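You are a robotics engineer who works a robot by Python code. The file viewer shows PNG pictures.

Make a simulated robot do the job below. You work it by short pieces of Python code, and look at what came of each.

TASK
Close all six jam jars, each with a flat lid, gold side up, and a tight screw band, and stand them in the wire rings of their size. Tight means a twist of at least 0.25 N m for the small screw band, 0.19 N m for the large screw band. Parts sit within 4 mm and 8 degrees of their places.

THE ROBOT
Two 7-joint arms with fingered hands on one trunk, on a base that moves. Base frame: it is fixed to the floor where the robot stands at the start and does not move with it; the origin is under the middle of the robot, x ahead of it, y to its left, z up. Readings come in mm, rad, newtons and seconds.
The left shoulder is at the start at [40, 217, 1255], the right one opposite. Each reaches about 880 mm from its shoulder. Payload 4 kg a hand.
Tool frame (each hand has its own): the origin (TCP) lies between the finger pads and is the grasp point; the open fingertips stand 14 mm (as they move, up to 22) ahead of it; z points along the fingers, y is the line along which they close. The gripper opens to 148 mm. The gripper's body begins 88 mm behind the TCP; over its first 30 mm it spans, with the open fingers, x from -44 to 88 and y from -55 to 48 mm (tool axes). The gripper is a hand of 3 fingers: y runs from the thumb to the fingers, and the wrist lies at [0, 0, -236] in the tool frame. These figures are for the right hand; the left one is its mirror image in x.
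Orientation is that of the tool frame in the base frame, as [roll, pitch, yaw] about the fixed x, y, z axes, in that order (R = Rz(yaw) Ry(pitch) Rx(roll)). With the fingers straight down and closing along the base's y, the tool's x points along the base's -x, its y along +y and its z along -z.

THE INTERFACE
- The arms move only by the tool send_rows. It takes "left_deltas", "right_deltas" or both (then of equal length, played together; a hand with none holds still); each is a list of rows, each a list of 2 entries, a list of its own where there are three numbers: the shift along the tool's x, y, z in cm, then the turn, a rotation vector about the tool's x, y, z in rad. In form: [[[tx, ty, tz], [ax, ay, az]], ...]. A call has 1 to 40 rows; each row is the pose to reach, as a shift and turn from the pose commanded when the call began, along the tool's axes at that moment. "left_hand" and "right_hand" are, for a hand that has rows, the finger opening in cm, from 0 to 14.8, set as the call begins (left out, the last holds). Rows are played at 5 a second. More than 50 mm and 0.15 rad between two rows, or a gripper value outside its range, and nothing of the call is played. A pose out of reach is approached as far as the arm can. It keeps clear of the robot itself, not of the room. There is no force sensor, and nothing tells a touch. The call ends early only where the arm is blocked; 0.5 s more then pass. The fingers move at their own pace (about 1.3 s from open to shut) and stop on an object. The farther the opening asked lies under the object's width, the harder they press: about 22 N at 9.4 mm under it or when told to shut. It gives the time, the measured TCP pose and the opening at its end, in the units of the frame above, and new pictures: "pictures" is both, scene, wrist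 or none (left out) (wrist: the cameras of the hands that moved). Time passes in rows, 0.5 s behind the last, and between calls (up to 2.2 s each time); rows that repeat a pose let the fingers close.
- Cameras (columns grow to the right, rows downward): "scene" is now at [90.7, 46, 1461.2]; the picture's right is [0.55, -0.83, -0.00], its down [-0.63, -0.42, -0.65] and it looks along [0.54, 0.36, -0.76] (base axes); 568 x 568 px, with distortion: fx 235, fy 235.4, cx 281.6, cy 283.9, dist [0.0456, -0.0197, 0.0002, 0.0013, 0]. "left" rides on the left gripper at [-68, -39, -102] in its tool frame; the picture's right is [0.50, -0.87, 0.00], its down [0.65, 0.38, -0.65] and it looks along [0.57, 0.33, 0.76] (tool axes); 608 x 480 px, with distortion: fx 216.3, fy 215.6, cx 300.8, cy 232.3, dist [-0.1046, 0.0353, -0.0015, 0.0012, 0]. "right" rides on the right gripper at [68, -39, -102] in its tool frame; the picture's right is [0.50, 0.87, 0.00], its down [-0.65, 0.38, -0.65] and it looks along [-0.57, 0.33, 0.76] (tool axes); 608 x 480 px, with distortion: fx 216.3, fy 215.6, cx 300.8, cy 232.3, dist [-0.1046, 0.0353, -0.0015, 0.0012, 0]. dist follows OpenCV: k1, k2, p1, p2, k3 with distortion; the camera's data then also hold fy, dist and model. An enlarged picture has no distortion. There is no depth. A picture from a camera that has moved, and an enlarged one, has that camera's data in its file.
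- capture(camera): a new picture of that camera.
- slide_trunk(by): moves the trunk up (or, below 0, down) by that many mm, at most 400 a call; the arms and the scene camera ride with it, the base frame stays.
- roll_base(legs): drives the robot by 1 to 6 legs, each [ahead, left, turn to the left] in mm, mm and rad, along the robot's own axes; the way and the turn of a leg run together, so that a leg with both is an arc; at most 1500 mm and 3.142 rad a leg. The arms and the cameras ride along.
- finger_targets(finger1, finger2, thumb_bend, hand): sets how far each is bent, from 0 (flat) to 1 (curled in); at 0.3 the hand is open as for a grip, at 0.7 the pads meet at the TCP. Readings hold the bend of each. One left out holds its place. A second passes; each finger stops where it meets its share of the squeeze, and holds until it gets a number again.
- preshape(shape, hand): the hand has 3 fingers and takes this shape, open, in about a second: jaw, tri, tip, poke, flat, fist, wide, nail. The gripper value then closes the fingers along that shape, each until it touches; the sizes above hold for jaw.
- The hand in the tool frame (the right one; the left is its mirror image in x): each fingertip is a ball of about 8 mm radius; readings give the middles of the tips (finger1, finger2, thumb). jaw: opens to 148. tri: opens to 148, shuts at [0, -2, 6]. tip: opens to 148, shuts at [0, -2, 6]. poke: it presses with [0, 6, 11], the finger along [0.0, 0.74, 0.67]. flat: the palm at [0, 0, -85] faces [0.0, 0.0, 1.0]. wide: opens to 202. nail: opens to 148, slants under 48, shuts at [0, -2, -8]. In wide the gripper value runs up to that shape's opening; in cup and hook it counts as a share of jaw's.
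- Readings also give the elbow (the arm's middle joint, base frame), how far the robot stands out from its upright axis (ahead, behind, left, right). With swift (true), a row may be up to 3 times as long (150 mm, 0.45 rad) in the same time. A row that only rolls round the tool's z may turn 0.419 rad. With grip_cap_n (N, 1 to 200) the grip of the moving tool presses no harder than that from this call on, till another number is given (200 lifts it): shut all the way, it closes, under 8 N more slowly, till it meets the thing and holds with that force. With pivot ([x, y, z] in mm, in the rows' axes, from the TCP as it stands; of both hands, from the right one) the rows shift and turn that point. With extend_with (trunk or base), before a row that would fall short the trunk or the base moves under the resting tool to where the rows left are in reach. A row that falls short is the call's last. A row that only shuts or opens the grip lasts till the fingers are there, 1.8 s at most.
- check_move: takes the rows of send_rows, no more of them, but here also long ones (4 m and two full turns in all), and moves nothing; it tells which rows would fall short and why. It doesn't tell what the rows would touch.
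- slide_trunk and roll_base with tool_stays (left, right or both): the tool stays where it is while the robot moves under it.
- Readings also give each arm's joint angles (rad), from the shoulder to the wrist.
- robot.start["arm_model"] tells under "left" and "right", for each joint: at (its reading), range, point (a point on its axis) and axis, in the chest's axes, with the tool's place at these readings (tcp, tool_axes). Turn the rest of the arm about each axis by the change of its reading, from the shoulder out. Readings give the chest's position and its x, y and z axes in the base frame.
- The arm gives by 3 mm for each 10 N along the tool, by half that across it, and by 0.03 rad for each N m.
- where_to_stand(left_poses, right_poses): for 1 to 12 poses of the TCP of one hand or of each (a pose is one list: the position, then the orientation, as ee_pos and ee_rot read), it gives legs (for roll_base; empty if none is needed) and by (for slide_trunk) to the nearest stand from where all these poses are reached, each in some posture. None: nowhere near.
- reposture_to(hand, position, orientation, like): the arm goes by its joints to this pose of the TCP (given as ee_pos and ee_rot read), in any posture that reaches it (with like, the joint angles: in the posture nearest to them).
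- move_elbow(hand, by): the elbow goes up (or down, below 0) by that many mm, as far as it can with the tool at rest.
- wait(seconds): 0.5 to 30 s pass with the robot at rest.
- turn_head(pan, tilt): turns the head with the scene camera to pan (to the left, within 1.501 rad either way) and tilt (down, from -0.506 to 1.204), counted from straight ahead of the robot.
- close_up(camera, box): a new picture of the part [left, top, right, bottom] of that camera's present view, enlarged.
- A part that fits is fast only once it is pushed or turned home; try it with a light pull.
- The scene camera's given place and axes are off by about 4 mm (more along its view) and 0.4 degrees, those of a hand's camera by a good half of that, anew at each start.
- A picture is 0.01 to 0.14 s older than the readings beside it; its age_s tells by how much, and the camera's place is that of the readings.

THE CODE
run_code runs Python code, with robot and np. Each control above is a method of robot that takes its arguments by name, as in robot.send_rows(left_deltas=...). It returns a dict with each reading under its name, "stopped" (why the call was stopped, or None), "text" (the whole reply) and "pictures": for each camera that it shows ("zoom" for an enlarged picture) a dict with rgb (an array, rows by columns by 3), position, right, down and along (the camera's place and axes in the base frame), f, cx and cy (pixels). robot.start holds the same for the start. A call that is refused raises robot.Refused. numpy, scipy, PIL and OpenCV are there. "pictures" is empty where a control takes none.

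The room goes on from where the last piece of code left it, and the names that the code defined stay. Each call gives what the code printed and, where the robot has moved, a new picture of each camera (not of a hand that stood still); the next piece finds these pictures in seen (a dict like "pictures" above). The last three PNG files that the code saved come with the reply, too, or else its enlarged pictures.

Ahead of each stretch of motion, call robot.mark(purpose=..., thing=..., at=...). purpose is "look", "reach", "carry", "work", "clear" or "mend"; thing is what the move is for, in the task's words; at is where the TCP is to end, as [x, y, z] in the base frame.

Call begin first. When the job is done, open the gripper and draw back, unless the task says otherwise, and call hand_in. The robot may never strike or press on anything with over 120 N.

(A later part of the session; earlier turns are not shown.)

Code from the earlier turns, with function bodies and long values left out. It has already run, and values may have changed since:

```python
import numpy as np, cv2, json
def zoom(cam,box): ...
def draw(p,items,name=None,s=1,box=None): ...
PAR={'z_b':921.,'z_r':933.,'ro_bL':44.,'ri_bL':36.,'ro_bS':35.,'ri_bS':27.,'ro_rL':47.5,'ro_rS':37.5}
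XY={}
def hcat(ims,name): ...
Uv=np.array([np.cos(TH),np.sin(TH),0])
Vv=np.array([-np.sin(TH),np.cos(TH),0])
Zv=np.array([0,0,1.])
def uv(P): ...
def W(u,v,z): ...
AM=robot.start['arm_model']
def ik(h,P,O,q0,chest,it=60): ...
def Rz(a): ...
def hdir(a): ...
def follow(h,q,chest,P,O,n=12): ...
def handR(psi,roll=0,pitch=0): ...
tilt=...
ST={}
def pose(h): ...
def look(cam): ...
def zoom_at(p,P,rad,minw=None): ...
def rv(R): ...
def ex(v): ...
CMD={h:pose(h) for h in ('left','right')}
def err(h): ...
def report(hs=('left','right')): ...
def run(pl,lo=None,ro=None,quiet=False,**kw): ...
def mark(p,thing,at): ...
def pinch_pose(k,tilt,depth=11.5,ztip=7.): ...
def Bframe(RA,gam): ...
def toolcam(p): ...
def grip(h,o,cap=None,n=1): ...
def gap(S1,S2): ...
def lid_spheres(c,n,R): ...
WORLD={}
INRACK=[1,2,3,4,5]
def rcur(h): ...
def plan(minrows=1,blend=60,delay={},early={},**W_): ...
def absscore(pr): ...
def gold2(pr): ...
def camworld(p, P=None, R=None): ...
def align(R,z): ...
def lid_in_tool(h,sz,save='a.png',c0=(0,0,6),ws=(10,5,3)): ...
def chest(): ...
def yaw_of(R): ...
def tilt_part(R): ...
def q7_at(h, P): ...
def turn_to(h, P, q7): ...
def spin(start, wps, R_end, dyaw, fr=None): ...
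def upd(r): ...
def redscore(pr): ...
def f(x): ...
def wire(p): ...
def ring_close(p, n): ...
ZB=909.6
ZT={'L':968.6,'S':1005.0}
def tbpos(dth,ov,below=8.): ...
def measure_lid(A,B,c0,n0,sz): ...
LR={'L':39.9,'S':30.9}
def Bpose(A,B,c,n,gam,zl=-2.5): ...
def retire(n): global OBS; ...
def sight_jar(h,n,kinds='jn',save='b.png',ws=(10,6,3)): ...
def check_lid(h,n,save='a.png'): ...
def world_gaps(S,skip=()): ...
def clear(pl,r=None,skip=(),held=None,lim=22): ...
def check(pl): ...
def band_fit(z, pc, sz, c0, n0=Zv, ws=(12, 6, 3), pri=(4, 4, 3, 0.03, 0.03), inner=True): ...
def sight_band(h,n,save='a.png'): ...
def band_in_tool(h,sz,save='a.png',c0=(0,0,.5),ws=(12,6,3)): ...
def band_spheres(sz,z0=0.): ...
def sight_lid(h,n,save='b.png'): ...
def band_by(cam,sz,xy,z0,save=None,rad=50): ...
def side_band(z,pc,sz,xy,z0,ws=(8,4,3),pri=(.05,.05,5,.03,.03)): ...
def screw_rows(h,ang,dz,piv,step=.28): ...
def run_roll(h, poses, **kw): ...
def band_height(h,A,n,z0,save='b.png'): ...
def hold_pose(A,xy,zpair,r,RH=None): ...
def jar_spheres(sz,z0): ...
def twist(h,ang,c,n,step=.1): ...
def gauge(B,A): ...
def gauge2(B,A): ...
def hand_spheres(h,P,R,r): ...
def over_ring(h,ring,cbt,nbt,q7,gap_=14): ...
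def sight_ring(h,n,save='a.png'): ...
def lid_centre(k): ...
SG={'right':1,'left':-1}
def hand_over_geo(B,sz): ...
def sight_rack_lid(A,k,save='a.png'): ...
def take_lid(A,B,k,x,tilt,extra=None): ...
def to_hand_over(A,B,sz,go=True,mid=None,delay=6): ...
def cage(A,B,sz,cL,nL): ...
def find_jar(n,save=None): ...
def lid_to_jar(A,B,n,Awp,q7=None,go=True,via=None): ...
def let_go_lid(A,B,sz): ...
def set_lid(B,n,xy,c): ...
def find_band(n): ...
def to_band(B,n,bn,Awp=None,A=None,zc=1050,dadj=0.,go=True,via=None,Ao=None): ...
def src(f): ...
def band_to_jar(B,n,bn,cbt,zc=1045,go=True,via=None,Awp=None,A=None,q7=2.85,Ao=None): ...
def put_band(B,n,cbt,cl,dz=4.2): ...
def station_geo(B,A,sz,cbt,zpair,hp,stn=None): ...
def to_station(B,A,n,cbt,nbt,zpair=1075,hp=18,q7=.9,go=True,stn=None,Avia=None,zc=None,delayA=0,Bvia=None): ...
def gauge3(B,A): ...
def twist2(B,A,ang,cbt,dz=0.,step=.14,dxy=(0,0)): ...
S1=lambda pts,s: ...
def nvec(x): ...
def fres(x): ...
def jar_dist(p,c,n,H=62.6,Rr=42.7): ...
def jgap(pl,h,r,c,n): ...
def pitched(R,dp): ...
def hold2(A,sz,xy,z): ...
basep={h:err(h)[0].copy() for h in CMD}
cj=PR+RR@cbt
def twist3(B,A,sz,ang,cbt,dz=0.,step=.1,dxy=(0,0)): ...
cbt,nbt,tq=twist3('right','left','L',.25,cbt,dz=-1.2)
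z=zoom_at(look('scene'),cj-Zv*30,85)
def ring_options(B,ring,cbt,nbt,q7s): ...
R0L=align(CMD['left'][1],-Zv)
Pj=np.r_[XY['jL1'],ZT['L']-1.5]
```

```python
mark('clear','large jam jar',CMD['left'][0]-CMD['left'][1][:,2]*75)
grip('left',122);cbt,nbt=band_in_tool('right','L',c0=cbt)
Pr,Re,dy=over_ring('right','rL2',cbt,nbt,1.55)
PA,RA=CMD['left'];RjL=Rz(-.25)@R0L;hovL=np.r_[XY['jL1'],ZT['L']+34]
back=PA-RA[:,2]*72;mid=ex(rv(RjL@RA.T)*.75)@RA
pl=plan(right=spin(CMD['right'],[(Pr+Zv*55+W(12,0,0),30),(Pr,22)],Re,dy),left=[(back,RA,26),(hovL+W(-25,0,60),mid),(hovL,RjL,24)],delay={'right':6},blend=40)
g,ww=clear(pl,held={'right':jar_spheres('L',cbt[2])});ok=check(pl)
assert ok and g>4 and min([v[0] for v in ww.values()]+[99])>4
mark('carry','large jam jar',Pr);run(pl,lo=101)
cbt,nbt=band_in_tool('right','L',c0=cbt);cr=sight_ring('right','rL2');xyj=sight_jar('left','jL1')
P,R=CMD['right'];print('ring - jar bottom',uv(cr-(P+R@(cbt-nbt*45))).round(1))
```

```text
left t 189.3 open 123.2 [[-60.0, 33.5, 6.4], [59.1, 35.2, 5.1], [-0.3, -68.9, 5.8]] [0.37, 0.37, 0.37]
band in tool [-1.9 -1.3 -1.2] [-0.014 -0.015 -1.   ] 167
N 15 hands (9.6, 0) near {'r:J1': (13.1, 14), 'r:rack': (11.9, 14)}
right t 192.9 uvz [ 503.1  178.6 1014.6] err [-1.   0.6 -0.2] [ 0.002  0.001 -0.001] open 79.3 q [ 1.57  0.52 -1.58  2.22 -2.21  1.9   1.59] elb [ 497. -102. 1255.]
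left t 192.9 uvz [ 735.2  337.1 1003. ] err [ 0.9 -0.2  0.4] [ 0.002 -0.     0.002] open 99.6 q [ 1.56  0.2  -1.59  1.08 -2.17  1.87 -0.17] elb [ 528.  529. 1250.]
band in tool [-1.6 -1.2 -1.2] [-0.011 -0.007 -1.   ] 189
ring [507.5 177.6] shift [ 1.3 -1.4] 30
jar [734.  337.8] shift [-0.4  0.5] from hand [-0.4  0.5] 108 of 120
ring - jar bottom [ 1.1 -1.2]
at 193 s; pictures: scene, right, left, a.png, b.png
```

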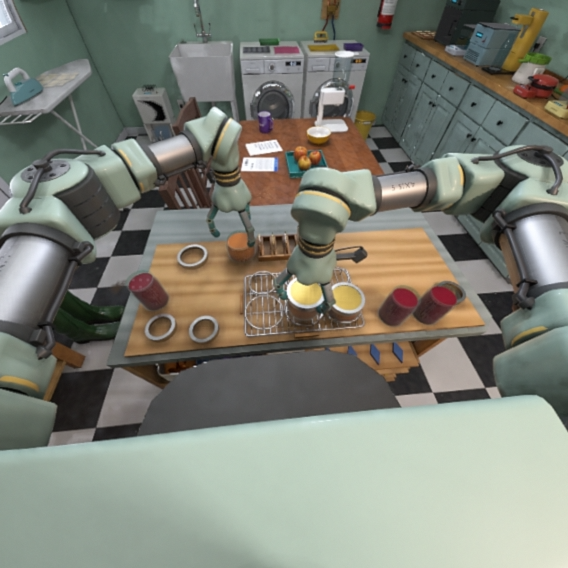

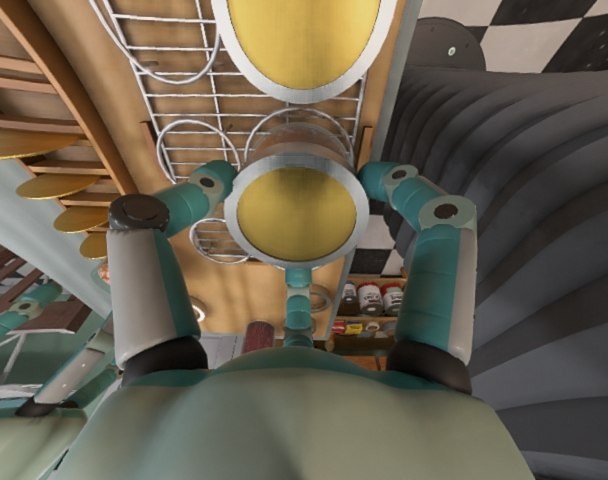

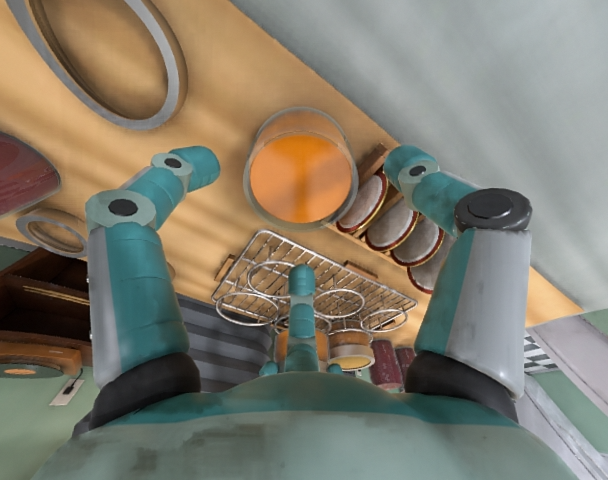

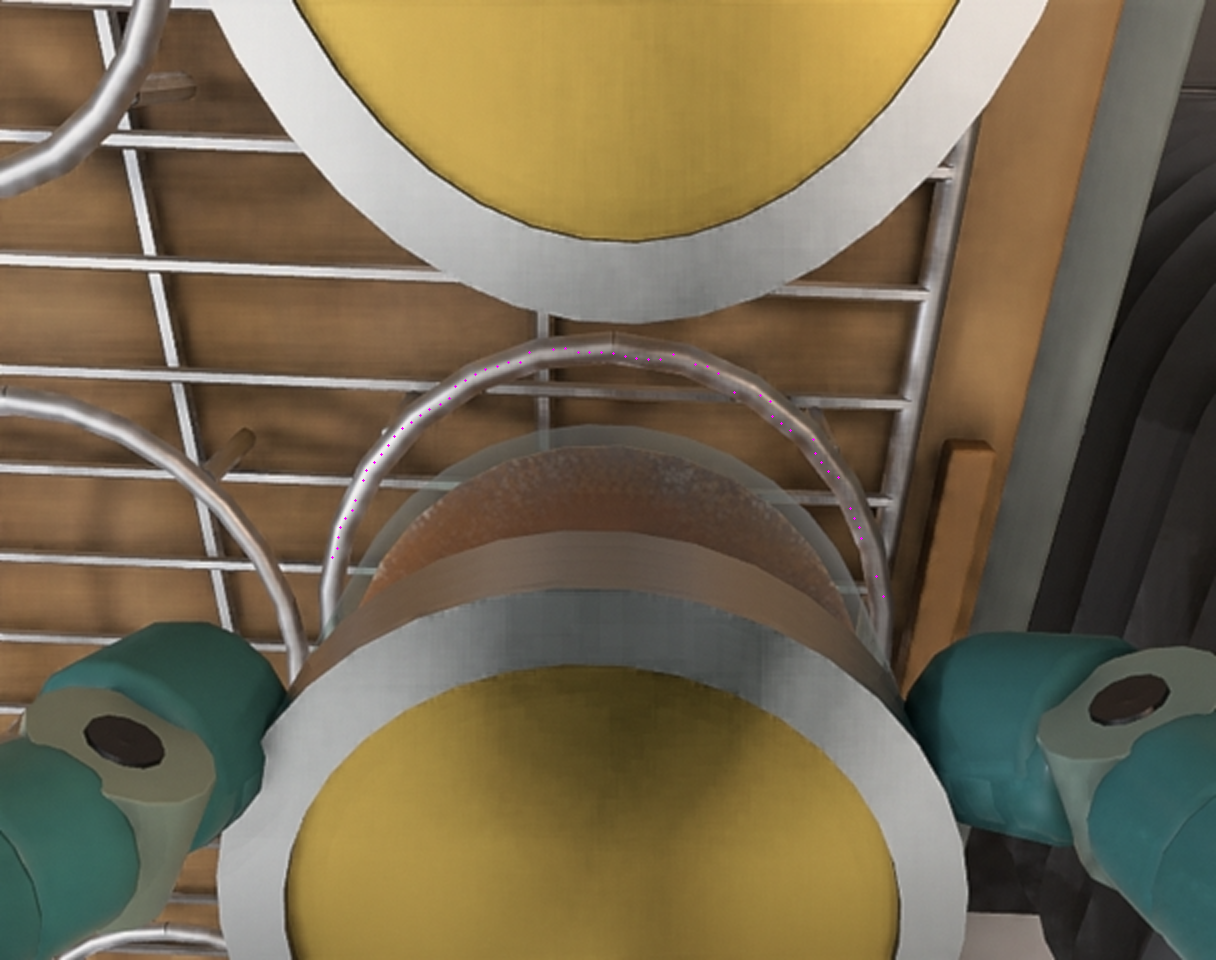

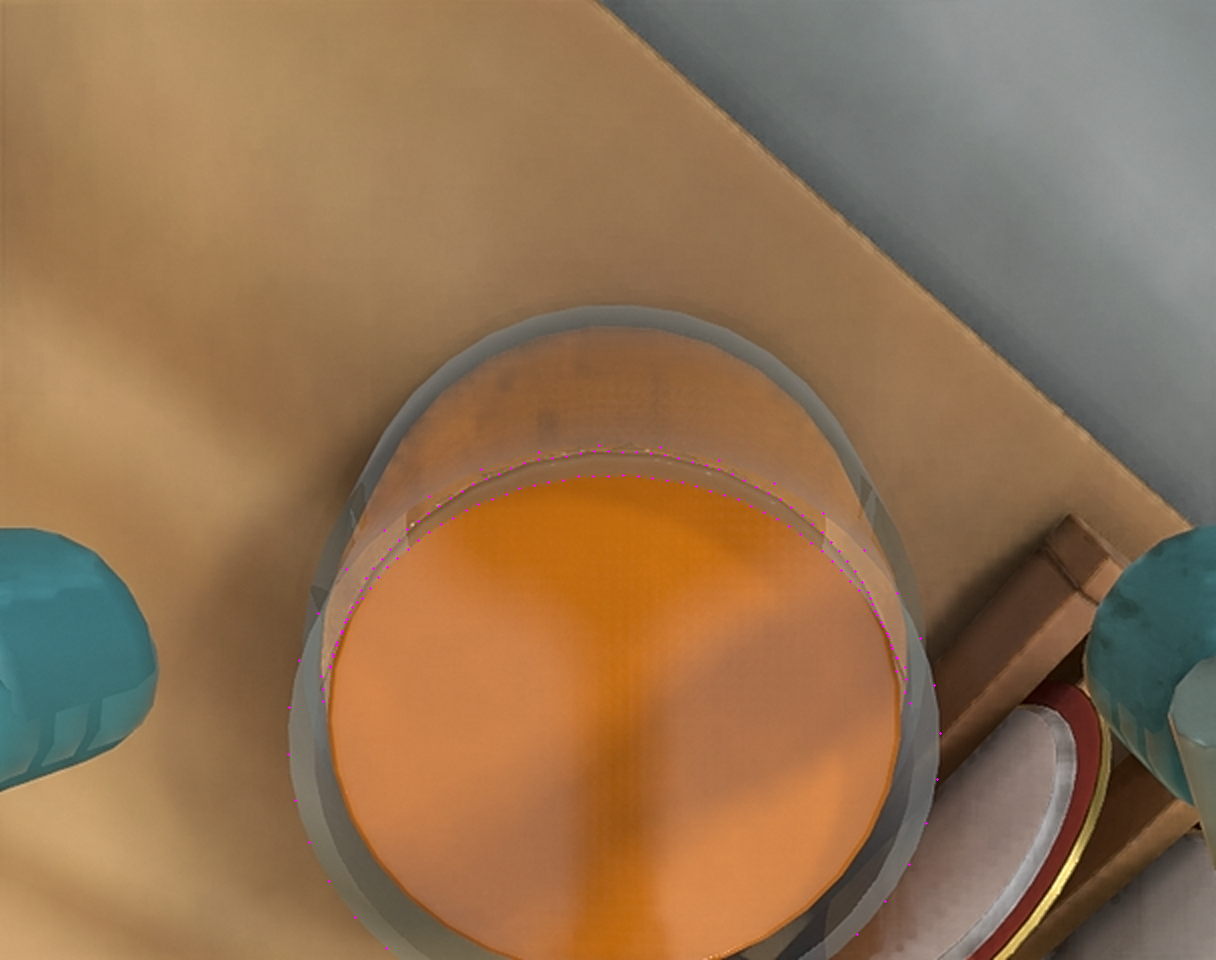

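```python
P,R=CMD['right'];d=cr-(P+R@(cbt-nbt*45));d[2]=0;Pd=P+d;Pd[2]=977.5+cbt[2]-2
PjL=np.r_[xyj,ZT['L']-1.5]-RjL@np.array([0,-1.3,0])
pl=plan(right=[(P+d-Zv*9,R,8),(Pd+Zv*6,R,9),(Pd,R,4)],left=[(PjL,RjL,12)],blend=3)
clear(pl,skip=('jL1','rack'))
mark('carry','large jam jar',Pd);run(pl);cbt,nbt=band_in_tool('right','L',c0=cbt);print('band top',(pose('right')[0][2]-cbt[2]).round(1))
z=zoom_at(look('scene'),np.r_[XY['rL2'],950],85);draw(z,[],'b.png')
```

```text
N 6 hands (160.2, 3) near {}
right t 194.5 uvz [505.  177.8 976.1] err [-0.3  0.9  1.8] [ 0.002  0.001 -0.003] open 78.7 q [ 1.5   0.52 -1.63  2.2  -2.29  1.85  1.6 ] elb [ 499. -103. 1230.]
left t 194.5 uvz [732.9 337.5 967.4] err [ 0.1 -0.9  0.3] [ 0.002 -0.     0.002] open 99.6 q [ 1.5   0.2  -1.6   1.08 -2.19  1.81 -0.14] elb [ 524.  529. 1229.]
band in tool [-1.8 -0.8 -1.2] [-0.014 -0.011 -1.   ] 191
band top 977.3
at 194 s; pictures: scene, right, left, a.png, b.png
```

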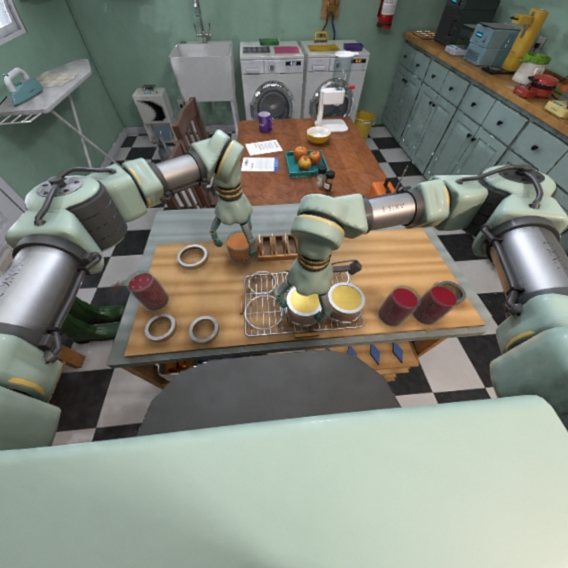

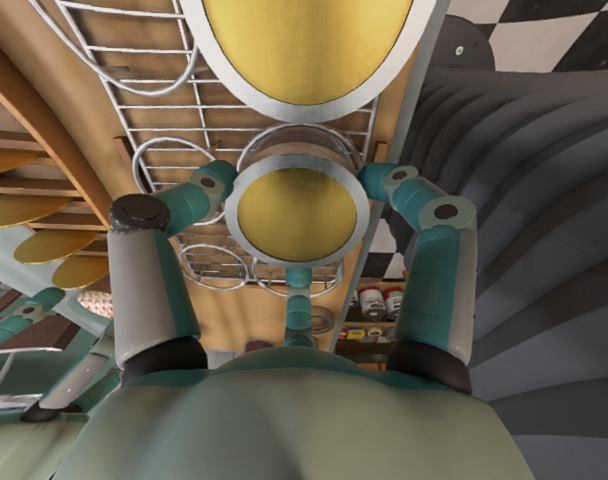

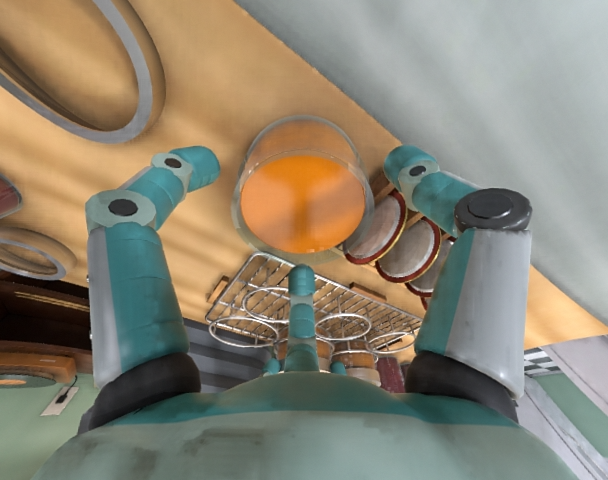

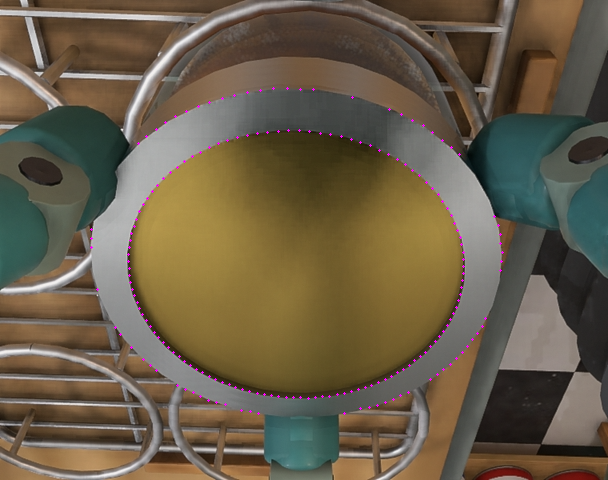

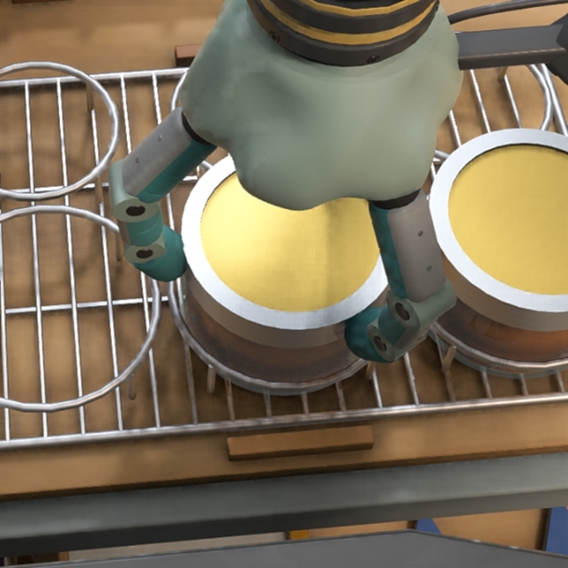

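```python
mark('clear','large jam jar',CMD['right'][0]+Zv*50)
run({h:[CMD[h]] for h in CMD},ro=97,lo=0,grip_cap_n=12,quiet=True);print(ST['time'],ST['left_opening'],ST['left_fingertips'],ST['right_opening'])
WORLD['J2']=(XY['rL2'].copy(),43.3,ZB,978.)
assert 65<ST['left_opening']<85 and ST['right_opening']>93
P,R=CMD['right'];PL,RL=CMD['left'];sh=Vv*32
pl=plan(right=[(P+Zv*52,R,20)],left=[(PL+Zv*9+Vv*1,RL,8),(PL+Zv*9+sh,RL,12),(PL-Zv*.8+sh,RL,4.5)],blend=6,early={'right':3})
mark('carry','large jam jar',PL+sh);run(pl)
XY['jL1']=(xyj+sh[:2]);WORLD['jL1']=(XY['jL1'],42,ZB,968.6)
xyj=sight_jar('left','jL1')
Pp,Rp=pinch_pose(4,.5,depth=14.5,ztip=6)
q,e,el=follow('right',np.array(ST['right_joint angles']),chest(),Pp-Rp[:,2]*38,Rp);print('pinch',q.round(2),e,uv(el),el[2], 'turn',rv(Rp@R.T).round(2))
```

```text
196.2 74.5 [[-38.4, 23.5, 6.1], [37.6, 21.7, 6.1], [-0.2, -46.1, 5.9]] 96.9
right t 198.1 uvz [ 504.7  178.4 1025.9] err [-0.5  1.5 -0.4] [ 0.002  0.001 -0.003] open 96.9 q [ 1.59  0.52 -1.56  2.21 -2.18  1.91  1.57] elb [ 498. -100. 1260.]
left t 198.1 uvz [734.  370.5 968.2] err [1.2 0.1 1.9] [-0.001 -0.001  0.002] open 74.7 q [ 1.5   0.28 -1.6   1.13 -2.18  1.8  -0.16] elb [ 520.  558. 1231.]
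jar [734.6 370.4] shift [0.6 0.6] from hand [1.8 0. ] 100 of 120
pinch [ 1.45  0.51 -1.51  1.86 -2.73  1.8   2.36] 0.0006620784785794416 [ 500.65024763 -101.79288056] 1214.0621112659228 turn [ 0.39 -0.32 -1.05]
at 198 s; pictures: scene, right, left, b.png
```

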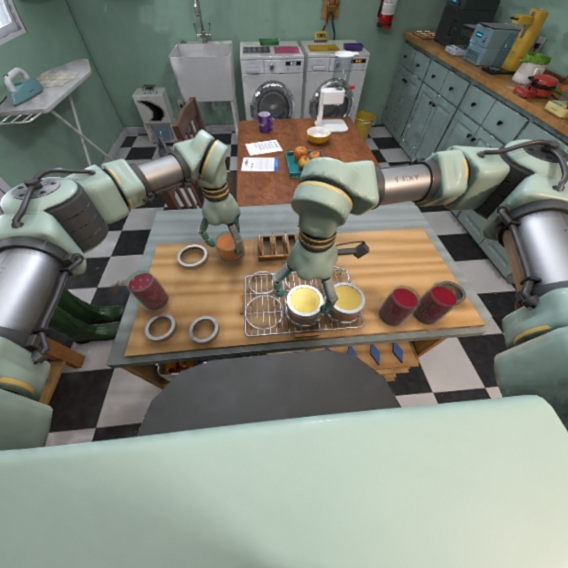

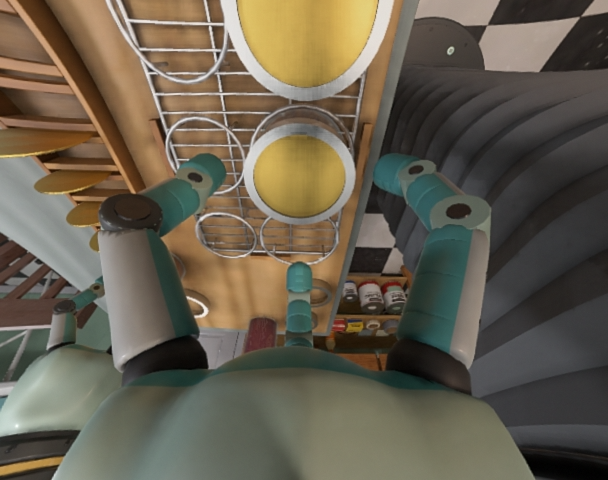

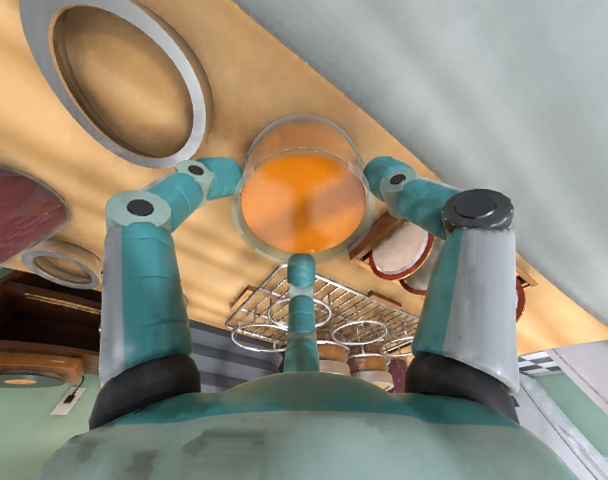

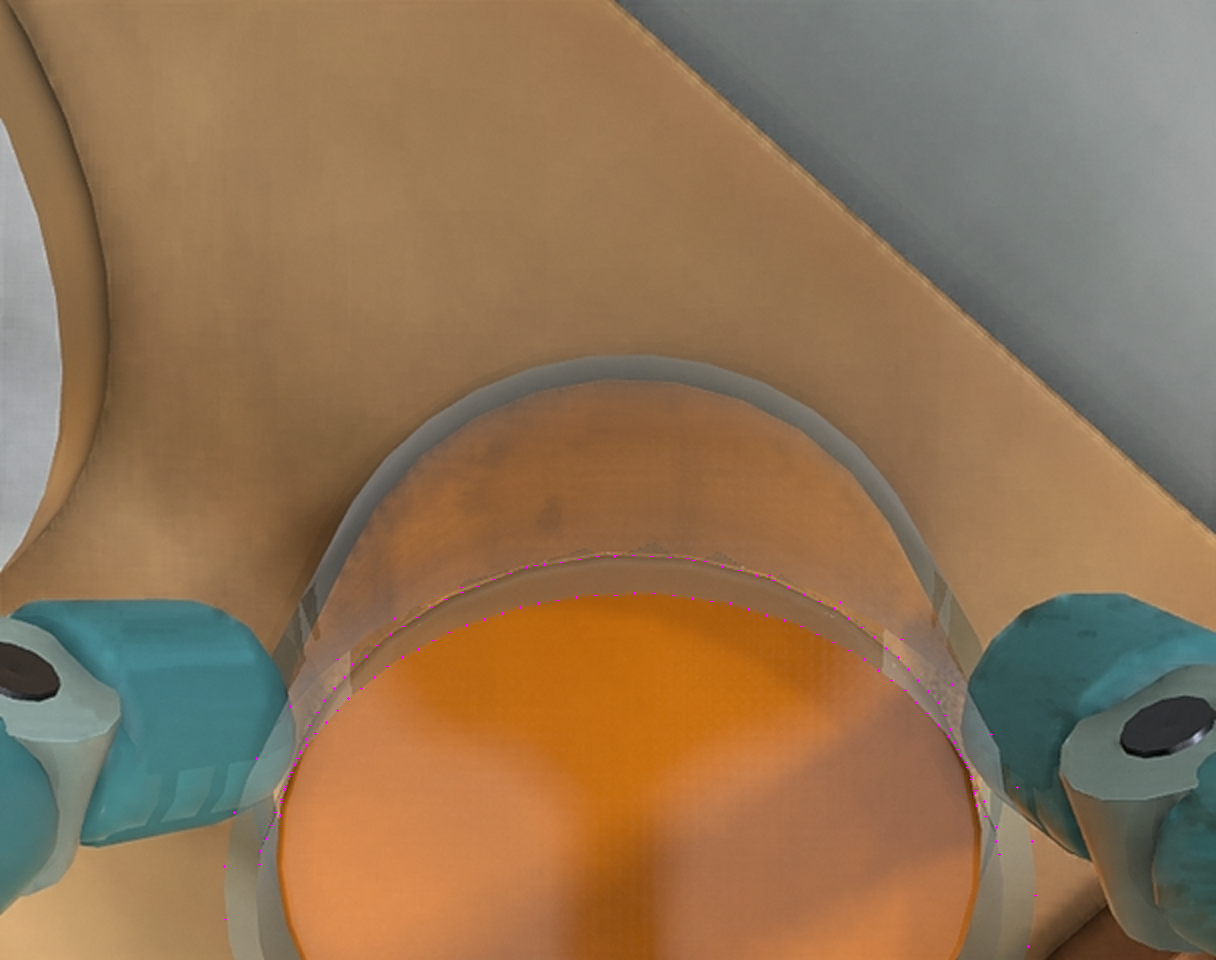

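```python
XY['jL1']=xyj;WORLD['jL1']=(XY['jL1'],42,ZB,968.6)
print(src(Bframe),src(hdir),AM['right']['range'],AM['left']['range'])
DEPTH=14.5
def hand_over_geo(B,sz):
    s=SG[B];RA=handR(-s*1.25,0,.3);HC=W(600,170,1065) if B=='right' else W(600,310,1075)
    lidA=np.array([0,-3.5,LR[sz]+6-DEPTH]);RB=Bframe(RA,np.radians(210 if B=='right' else -30))
    return RA,HC,RB,lidA
RA,HC,RB,lidA=hand_over_geo('left','L');PA=HC-RA@lidA
print('RA',np.c_[[np.r_[uv(c),c[2]] for c in RA.T]].round(2));print('RB',np.c_[[np.r_[uv(c),c[2]] for c in RB.T]].round(2))
w=rv(RA@Rp.T);print('rot',w.round(2),np.linalg.norm(w))
ch=chest()
def trace(h,q,poses):
    out=[]
    for P_,R_ in poses:
        q,e,el=ik(h,P_,R_,q,ch,30);out.append((q.copy(),e,el))
    return out
for sgn in (1,-1):
    ww=w if sgn>0 else w*(1-2*np.pi/np.linalg.norm(w))
    P1=Pp+Zv*80-Uv*15;poses=[(P1+(PA-P1)*k,ex(ww*k)@Rp) for k in np.linspace(0,1,25)]
    T=trace('right',q,poses);print(sgn,np.linalg.norm(ww).round(2))
    for qq,e,el in T[::4]:print('  ',qq.round(2),round(e,2),uv(el).round(),el[2].round())
qL,e,el=follow('left',np.array(ST['left_joint angles']),ch,HC-RB[:,2]*48,RB);print('left',qL.round(2),e,rv(RB@CMD['left'][1].T).round(2))
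for sz in 'LS':
    RA_,HC_,RB_,lidA_=hand_over_geo('left',sz)
    print(sz,'gap',gap(hand_spheres('right',HC_-RA_@lidA_,RA_,10),hand_spheres('left',HC_+RB_[:,2]*2.5,RB_,LR[sz]+15)),gap(hand_spheres('right',HC_-RA_@lidA_,RA_,10),hand_spheres('left',HC_+RB_[:,2]*2.5,RB_,LR[sz]+4.6)))
```

```text
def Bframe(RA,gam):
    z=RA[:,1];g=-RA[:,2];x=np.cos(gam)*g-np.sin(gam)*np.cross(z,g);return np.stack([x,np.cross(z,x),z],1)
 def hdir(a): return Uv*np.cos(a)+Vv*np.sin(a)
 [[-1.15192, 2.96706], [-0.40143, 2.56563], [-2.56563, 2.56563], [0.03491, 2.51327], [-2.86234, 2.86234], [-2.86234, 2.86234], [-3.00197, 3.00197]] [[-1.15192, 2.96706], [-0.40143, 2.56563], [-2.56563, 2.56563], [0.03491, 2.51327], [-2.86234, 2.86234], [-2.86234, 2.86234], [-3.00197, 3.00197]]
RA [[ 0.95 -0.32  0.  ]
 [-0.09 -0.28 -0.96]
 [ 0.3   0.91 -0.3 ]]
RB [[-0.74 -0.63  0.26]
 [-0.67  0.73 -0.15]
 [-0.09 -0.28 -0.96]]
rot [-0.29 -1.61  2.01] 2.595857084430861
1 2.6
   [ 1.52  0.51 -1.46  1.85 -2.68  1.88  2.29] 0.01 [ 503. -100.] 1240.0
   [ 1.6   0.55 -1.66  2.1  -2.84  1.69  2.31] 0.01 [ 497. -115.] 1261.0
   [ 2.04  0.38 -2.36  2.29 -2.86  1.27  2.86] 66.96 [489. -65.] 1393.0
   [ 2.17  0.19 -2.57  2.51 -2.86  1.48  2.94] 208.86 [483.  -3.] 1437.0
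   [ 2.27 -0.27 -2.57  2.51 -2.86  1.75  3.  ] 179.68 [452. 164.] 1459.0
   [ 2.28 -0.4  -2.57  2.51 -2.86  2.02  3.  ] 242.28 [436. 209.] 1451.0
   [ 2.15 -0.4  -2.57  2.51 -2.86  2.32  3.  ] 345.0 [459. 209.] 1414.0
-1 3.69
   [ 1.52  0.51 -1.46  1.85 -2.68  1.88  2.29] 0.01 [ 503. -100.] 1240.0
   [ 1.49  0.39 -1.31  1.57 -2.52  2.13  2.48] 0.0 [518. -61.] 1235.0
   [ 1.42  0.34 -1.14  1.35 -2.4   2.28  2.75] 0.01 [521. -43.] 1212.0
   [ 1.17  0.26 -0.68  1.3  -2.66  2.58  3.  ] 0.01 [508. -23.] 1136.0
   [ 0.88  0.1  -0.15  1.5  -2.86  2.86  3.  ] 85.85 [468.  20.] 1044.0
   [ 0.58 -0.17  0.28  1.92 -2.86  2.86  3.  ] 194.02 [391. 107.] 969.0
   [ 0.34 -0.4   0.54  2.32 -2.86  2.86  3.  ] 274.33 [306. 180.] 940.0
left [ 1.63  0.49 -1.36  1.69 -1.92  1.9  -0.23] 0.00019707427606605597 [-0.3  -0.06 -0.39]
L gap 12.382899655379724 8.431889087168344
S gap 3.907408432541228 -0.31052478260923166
at 198 s; pictures: none, as the robot has not moved
```

```python
def swing_roll(R0,R1,branch=0):
    Rs=align(R0,R1[:,2]);Q=Rs.T@R1;a=np.arctan2(Q[1,0],Q[0,0])+2*np.pi*branch;w=rv(Rs@R0.T)
    return (lambda ks,kr:ex(w*ks)@R0@Rz(a*kr)),a
for br in (0,1,-1):
    F,a=swing_roll(Rp,RA,br)
    if abs(a)>4.5:continue
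    P1=Pp+Zv*80-Uv*15;poses=[(P1+(PA-P1)*k,F(k,k)) for k in np.linspace(0,1,25)]
    T=trace('right',q,poses);print(br,round(a,2))
    for qq,e,el in T[::4]:print('  ',qq.round(2),round(e,2),uv(el).round(),el[2].round())
```

```text
0 -2.49
   [ 1.52  0.51 -1.46  1.85 -2.68  1.88  2.29] 0.01 [ 503. -100.] 1240.0
   [ 1.48  0.59 -1.41  1.97 -2.58  1.68  1.98] 0.0 [ 489. -127.] 1229.0
   [ 1.44  0.67 -1.39  2.06 -2.49  1.44  1.67] 0.0 [ 473. -151.] 1218.0
   [ 1.39  0.74 -1.4   2.13 -2.42  1.18  1.34] 0.0 [ 457. -172.] 1207.0
   [ 1.35  0.79 -1.44  2.16 -2.36  0.89  1.  ] 0.0 [ 443. -187.] 1198.0
   [ 1.33  0.82 -1.51  2.17 -2.32  0.58  0.67] 0.0 [ 434. -196.] 1191.0
   [ 1.32  0.82 -1.62  2.16 -2.36  0.26  0.4 ] 0.0 [ 432. -196.] 1185.0
1 3.8
   [ 1.52  0.51 -1.46  1.85 -2.68  1.88  2.29] 0.01 [ 503. -100.] 1240.0
   [ 1.32  0.56 -1.2   1.97 -2.74  1.88  2.85] 0.0 [ 488. -117.] 1184.0
   [ 0.96  0.44 -0.7   2.07 -2.86  2.11  3.  ] 45.67 [460. -85.] 1077.0
   [ 0.68  0.2  -0.27  2.17 -2.86  2.32  3.  ] 123.91 [418. -14.] 993.0
   [ 0.5  -0.09  0.08  2.27 -2.86  2.51  3.  ] 189.66 [369.  81.] 949.0
   [ 0.38 -0.38  0.37  2.34 -2.86  2.7   3.  ] 250.45 [322. 176.] 946.0
   [ 0.34 -0.4   0.54  2.32 -2.86  2.86  3.  ] 274.33 [306. 180.] 940.0
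at 198 s; pictures: none, as the robot has not moved
```

```python
pre=Pp-Rp[:,2]*40;P,R=CMD['right'];PL,RL=CMD['left'];stage=HC-RB[:,2]*93
pl=plan(right=[(W(640,165,1050),ex(rv(Rp@R.T)*.75)@R),(pre,Rp,20)],left=[(PL+Zv*55,RL,22),(stage,RB)],delay={'left':5},blend=35)
g,ww=clear(pl,r={'left':55,'right':40},skip=('jL1',));ok=check(pl);assert ok and g>10 and min([v[0] for v in ww.values()]+[99])>4
mark('reach','large flat lid',Pp);run(pl,lo=93.8,ro=26,grip_cap_n=200)
print(ST['right_fingertips'],ST['left_fingertips'])
x4,ne=sight_rack_lid('right',4)
```

```text
N 15 hands (79.5, 14) near {}
right t 201.7 uvz [ 704.1  164.2 1015.5] err [-0.2  2.1  0.5] [ 0.004  0.002 -0.002] open 25.6 q [ 1.47  0.52 -1.53  1.87 -2.7   1.78  2.4 ] elb [ 495. -103. 1227.]
left t 201.7 uvz [ 608.1  335.5 1162.9] err [-0.5 -0.6 -0.9] [ 0.001 -0.001  0.   ] open 93.0 q [ 1.71  0.5  -1.34  1.64 -1.88  1.98 -0.29] elb [ 491.  635. 1306.]
[[17.9, 9.9, 6.2], [-17.3, 11.4, 5.7], [0.5, -21.5, 6.0]] [[-46.5, 27.1, 6.0], [46.6, 27.0, 6.2], [0.4, -54.9, 5.3]]
lid 4 off (u,v) [-0.4 -2.9] 31 of 54
at 202 s; pictures: scene, right, left, a.png
```

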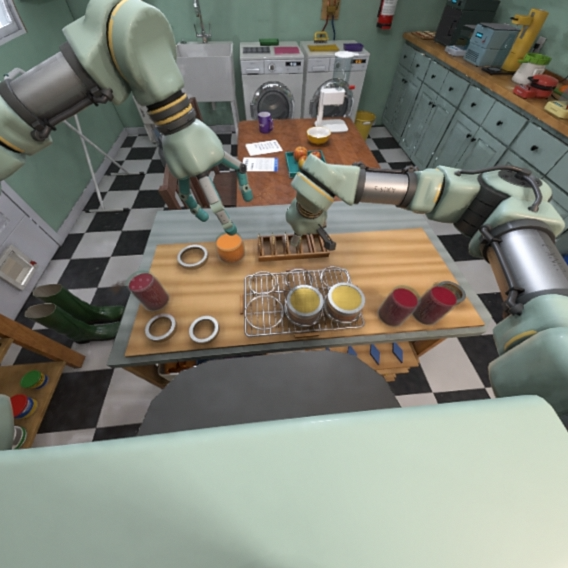

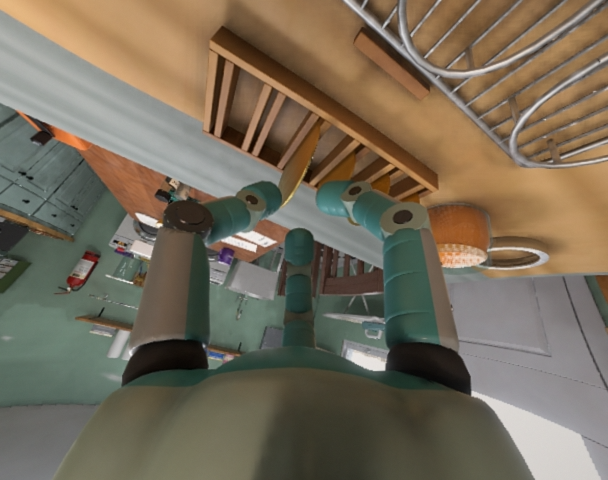

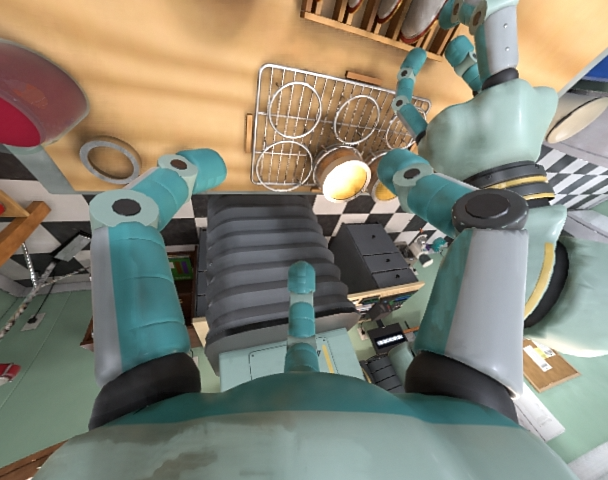

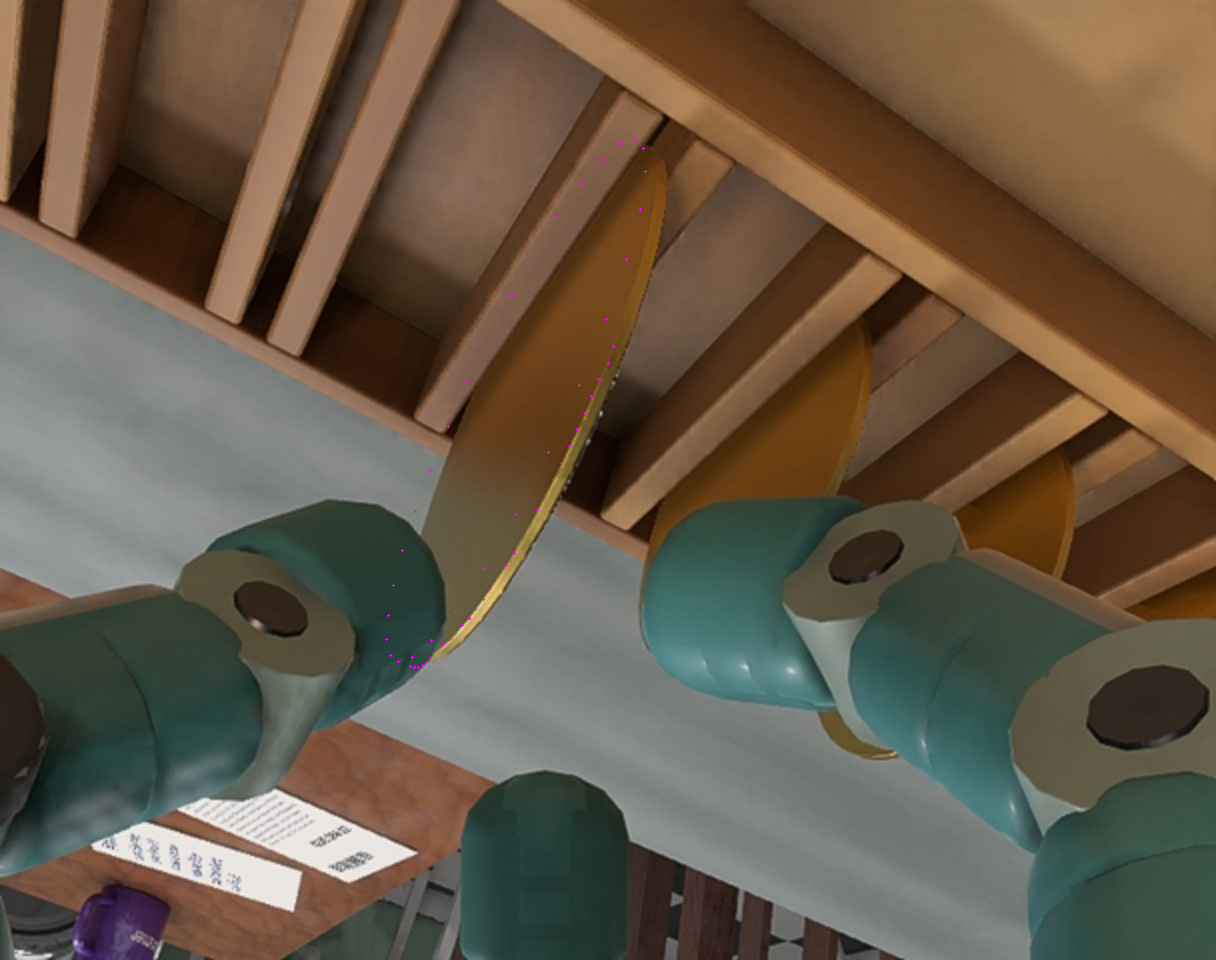

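```python
def take_lid(A,B,k,x,tilt,force=8):
    sz='L' if k>3 else 'S';thing=('large' if k>3 else 'small')+' flat lid'
    Pp,Rp=pinch_pose(k,tilt,depth=DEPTH,ztip=6);Pp=Pp+W(x[0],x[1],0)
    mark('reach',thing,Pp);run(plan(**{A:[(Pp,Rp,16)]}))
    grip(A,0,force)
    if ST[A+'_opening']<2.5:raise RuntimeError('no lid in the pinch')
    INRACK.remove(k)
take_lid('right','left',4,(-.3,-1.0),.5)
z=zoom('right',[230,120,380,260]);zs_=zoom_at(look('scene'),lid_centre(4),60);hcat([z['rgb'],zs_['rgb']],'a.png')
```

```text
right t 203.0 uvz [722.1 163.7 980. ] err [-1.   2.6  0.1] [ 0.003  0.002 -0.002] open 25.6 q [ 1.4   0.5  -1.54  1.78 -2.73  1.7   2.38] elb [ 496.  -96. 1199.]
right t 204.4 open 3.3 [[6.2, 4.3, 4.7], [-5.2, 5.4, 6.0], [-0.1, -9.5, 6.2]] [0.7, 0.7, 0.69]
at 204 s; pictures: scene, right, a.png
```

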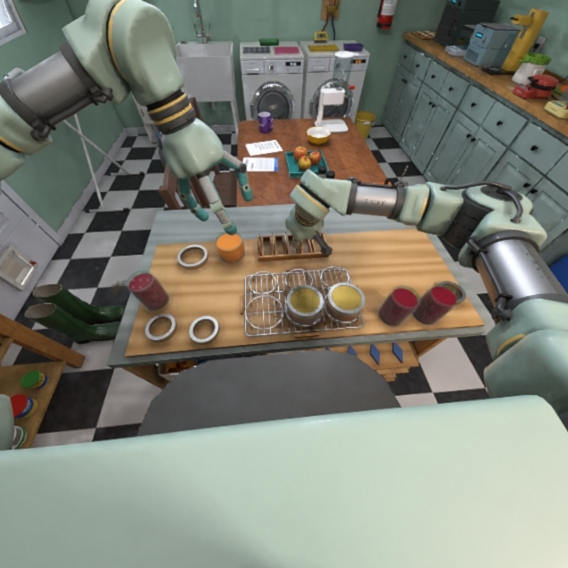

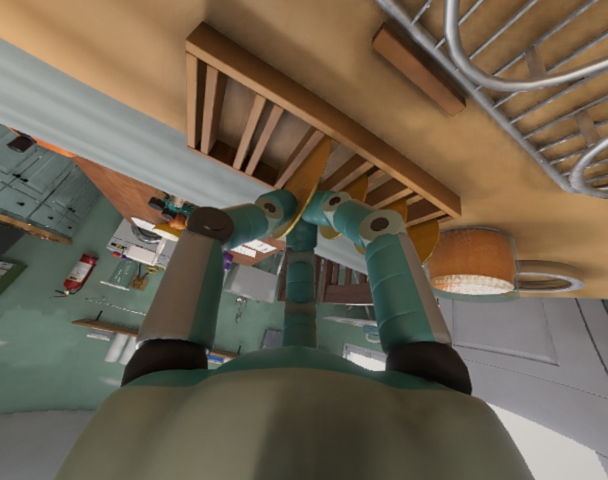

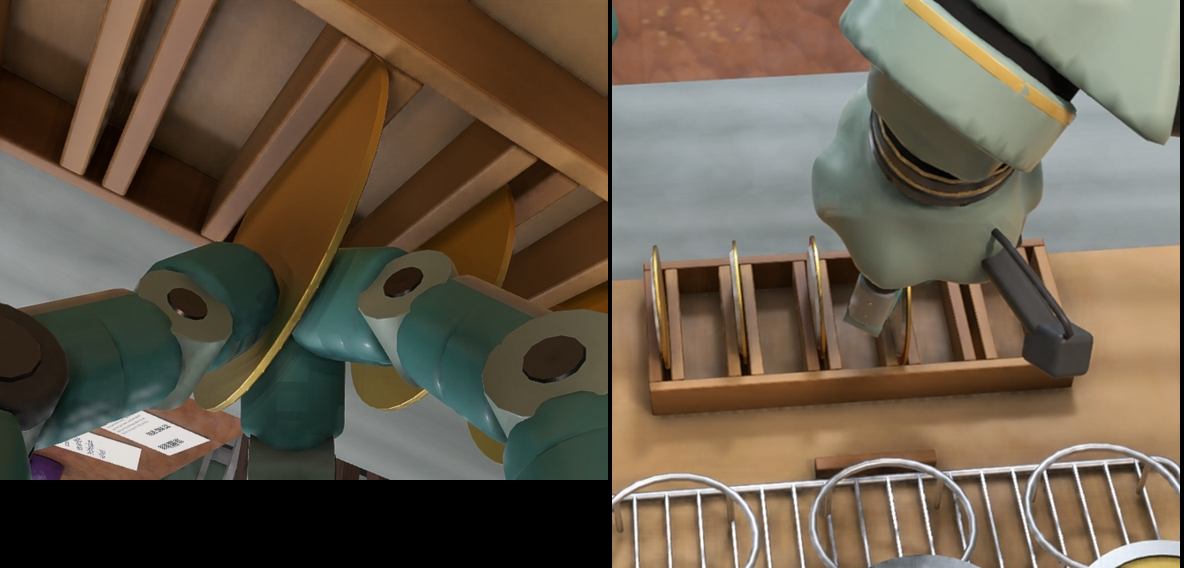

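```python
def mids_right_A(B,sz):
    RA,HC,RB,lidA=hand_over_geo(B,sz);PA=HC-RA@lidA;P0,R0=CMD['right'];F,a=swing_roll(R0,RA);P1=P0+Zv*80-Uv*15
    return [(P1+(PA-P1)*k+Zv*12*np.sin(np.pi*k),F(ks,kr)) for k,ks,kr in ((.15,.22,.25),(.33,.45,.52),(.55,.7,.8),(.78,.92,1.))]
mid=mids_right_A('left','L')
pl=to_hand_over('right','left','L',go=False,mid=mid,delay=24);print(check(pl))
RA,HC,RB,lidA=hand_over_geo('left','L')
for i in range(0,len(pl['left']),2):
    P_,R_=pl['right'][i];S=lid_spheres(lidA,[0,1,0],LR['L']);S=np.c_[P_+S[:,:3]@R_.T,S[:,3]]
    print(i,uv(P_).round(),P_[2].round(),pl['left'][i][0][2].round(),round(gap(S,hand_spheres('left',*pl['left'][i],55)),1))
```

```text
N 29 hands (34.8, 28) near {}
True
0 [723. 161.] 986.0 1164.0 223.3
2 [722. 161.] 1010.0 1164.0 205.9
4 [707. 163.] 1058.0 1164.0 168.5
6 [701. 169.] 1064.0 1164.0 158.7
8 [693. 176.] 1067.0 1164.0 145.3
10 [686. 184.] 1070.0 1164.0 128.6
12 [678. 192.] 1074.0 1164.0 110.9
14 [670. 200.] 1077.0 1164.0 95.3
16 [660. 210.] 1079.0 1164.0 82.7
18 [651. 219.] 1081.0 1164.0 76.1
20 [640. 230.] 1083.0 1164.0 76.7
22 [627. 243.] 1084.0 1164.0 82.4
24 [609. 262.] 1083.0 1160.0 75.5
26 [590. 281.] 1081.0 1135.0 48.7
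28 [590. 281.] 1081.0 1121.0 34.8
at 204 s; pictures: scene
```

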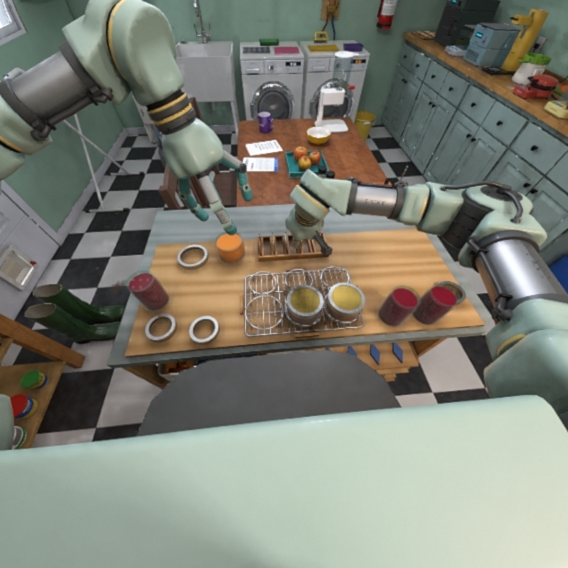

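```python
cL,nL=to_hand_over('right','left','L',mid=mid,delay=23)
print(np.r_[uv(cL),cL[2]].round(1),np.r_[uv(nL),nL[2]].round(3),np.r_[uv(-RB[:,2]),-RB[2,2]].round(3))
```

```text
N 29 hands (34.8, 28) near {}
right t 211.1 uvz [ 590.3  280.7 1082. ] err [0.1 0.2 1.1] [ 0.002  0.004 -0.001] open 2.4 q [ 1.29  0.83 -1.57  2.16 -2.31  0.29  0.34] elb [ 426. -193. 1178.]
left t 211.1 uvz [ 604.1  321.6 1121.8] err [-0.3 -1.9  0.9] [-0.  0.  0.] open 93.0 q [ 1.63  0.48 -1.35  1.69 -1.92  1.91 -0.22] elb [ 498.  629. 1280.]
[[7.6, 3.6, 5.1], [-6.3, 3.6, 5.5], [0.4, -10.8, 5.9]] 93.0
in A [ 3.  -4.8 33.7] [-0.009 -0.999  0.046] 39.81 255 0.42 | B only [-1.8  0.5 -0.1] 93 0.36
[ 604.3  312.5 1075.2] [0.099 0.325 0.941] [0.093 0.28  0.955]
at 211 s; pictures: scene, right, left, a.png
```

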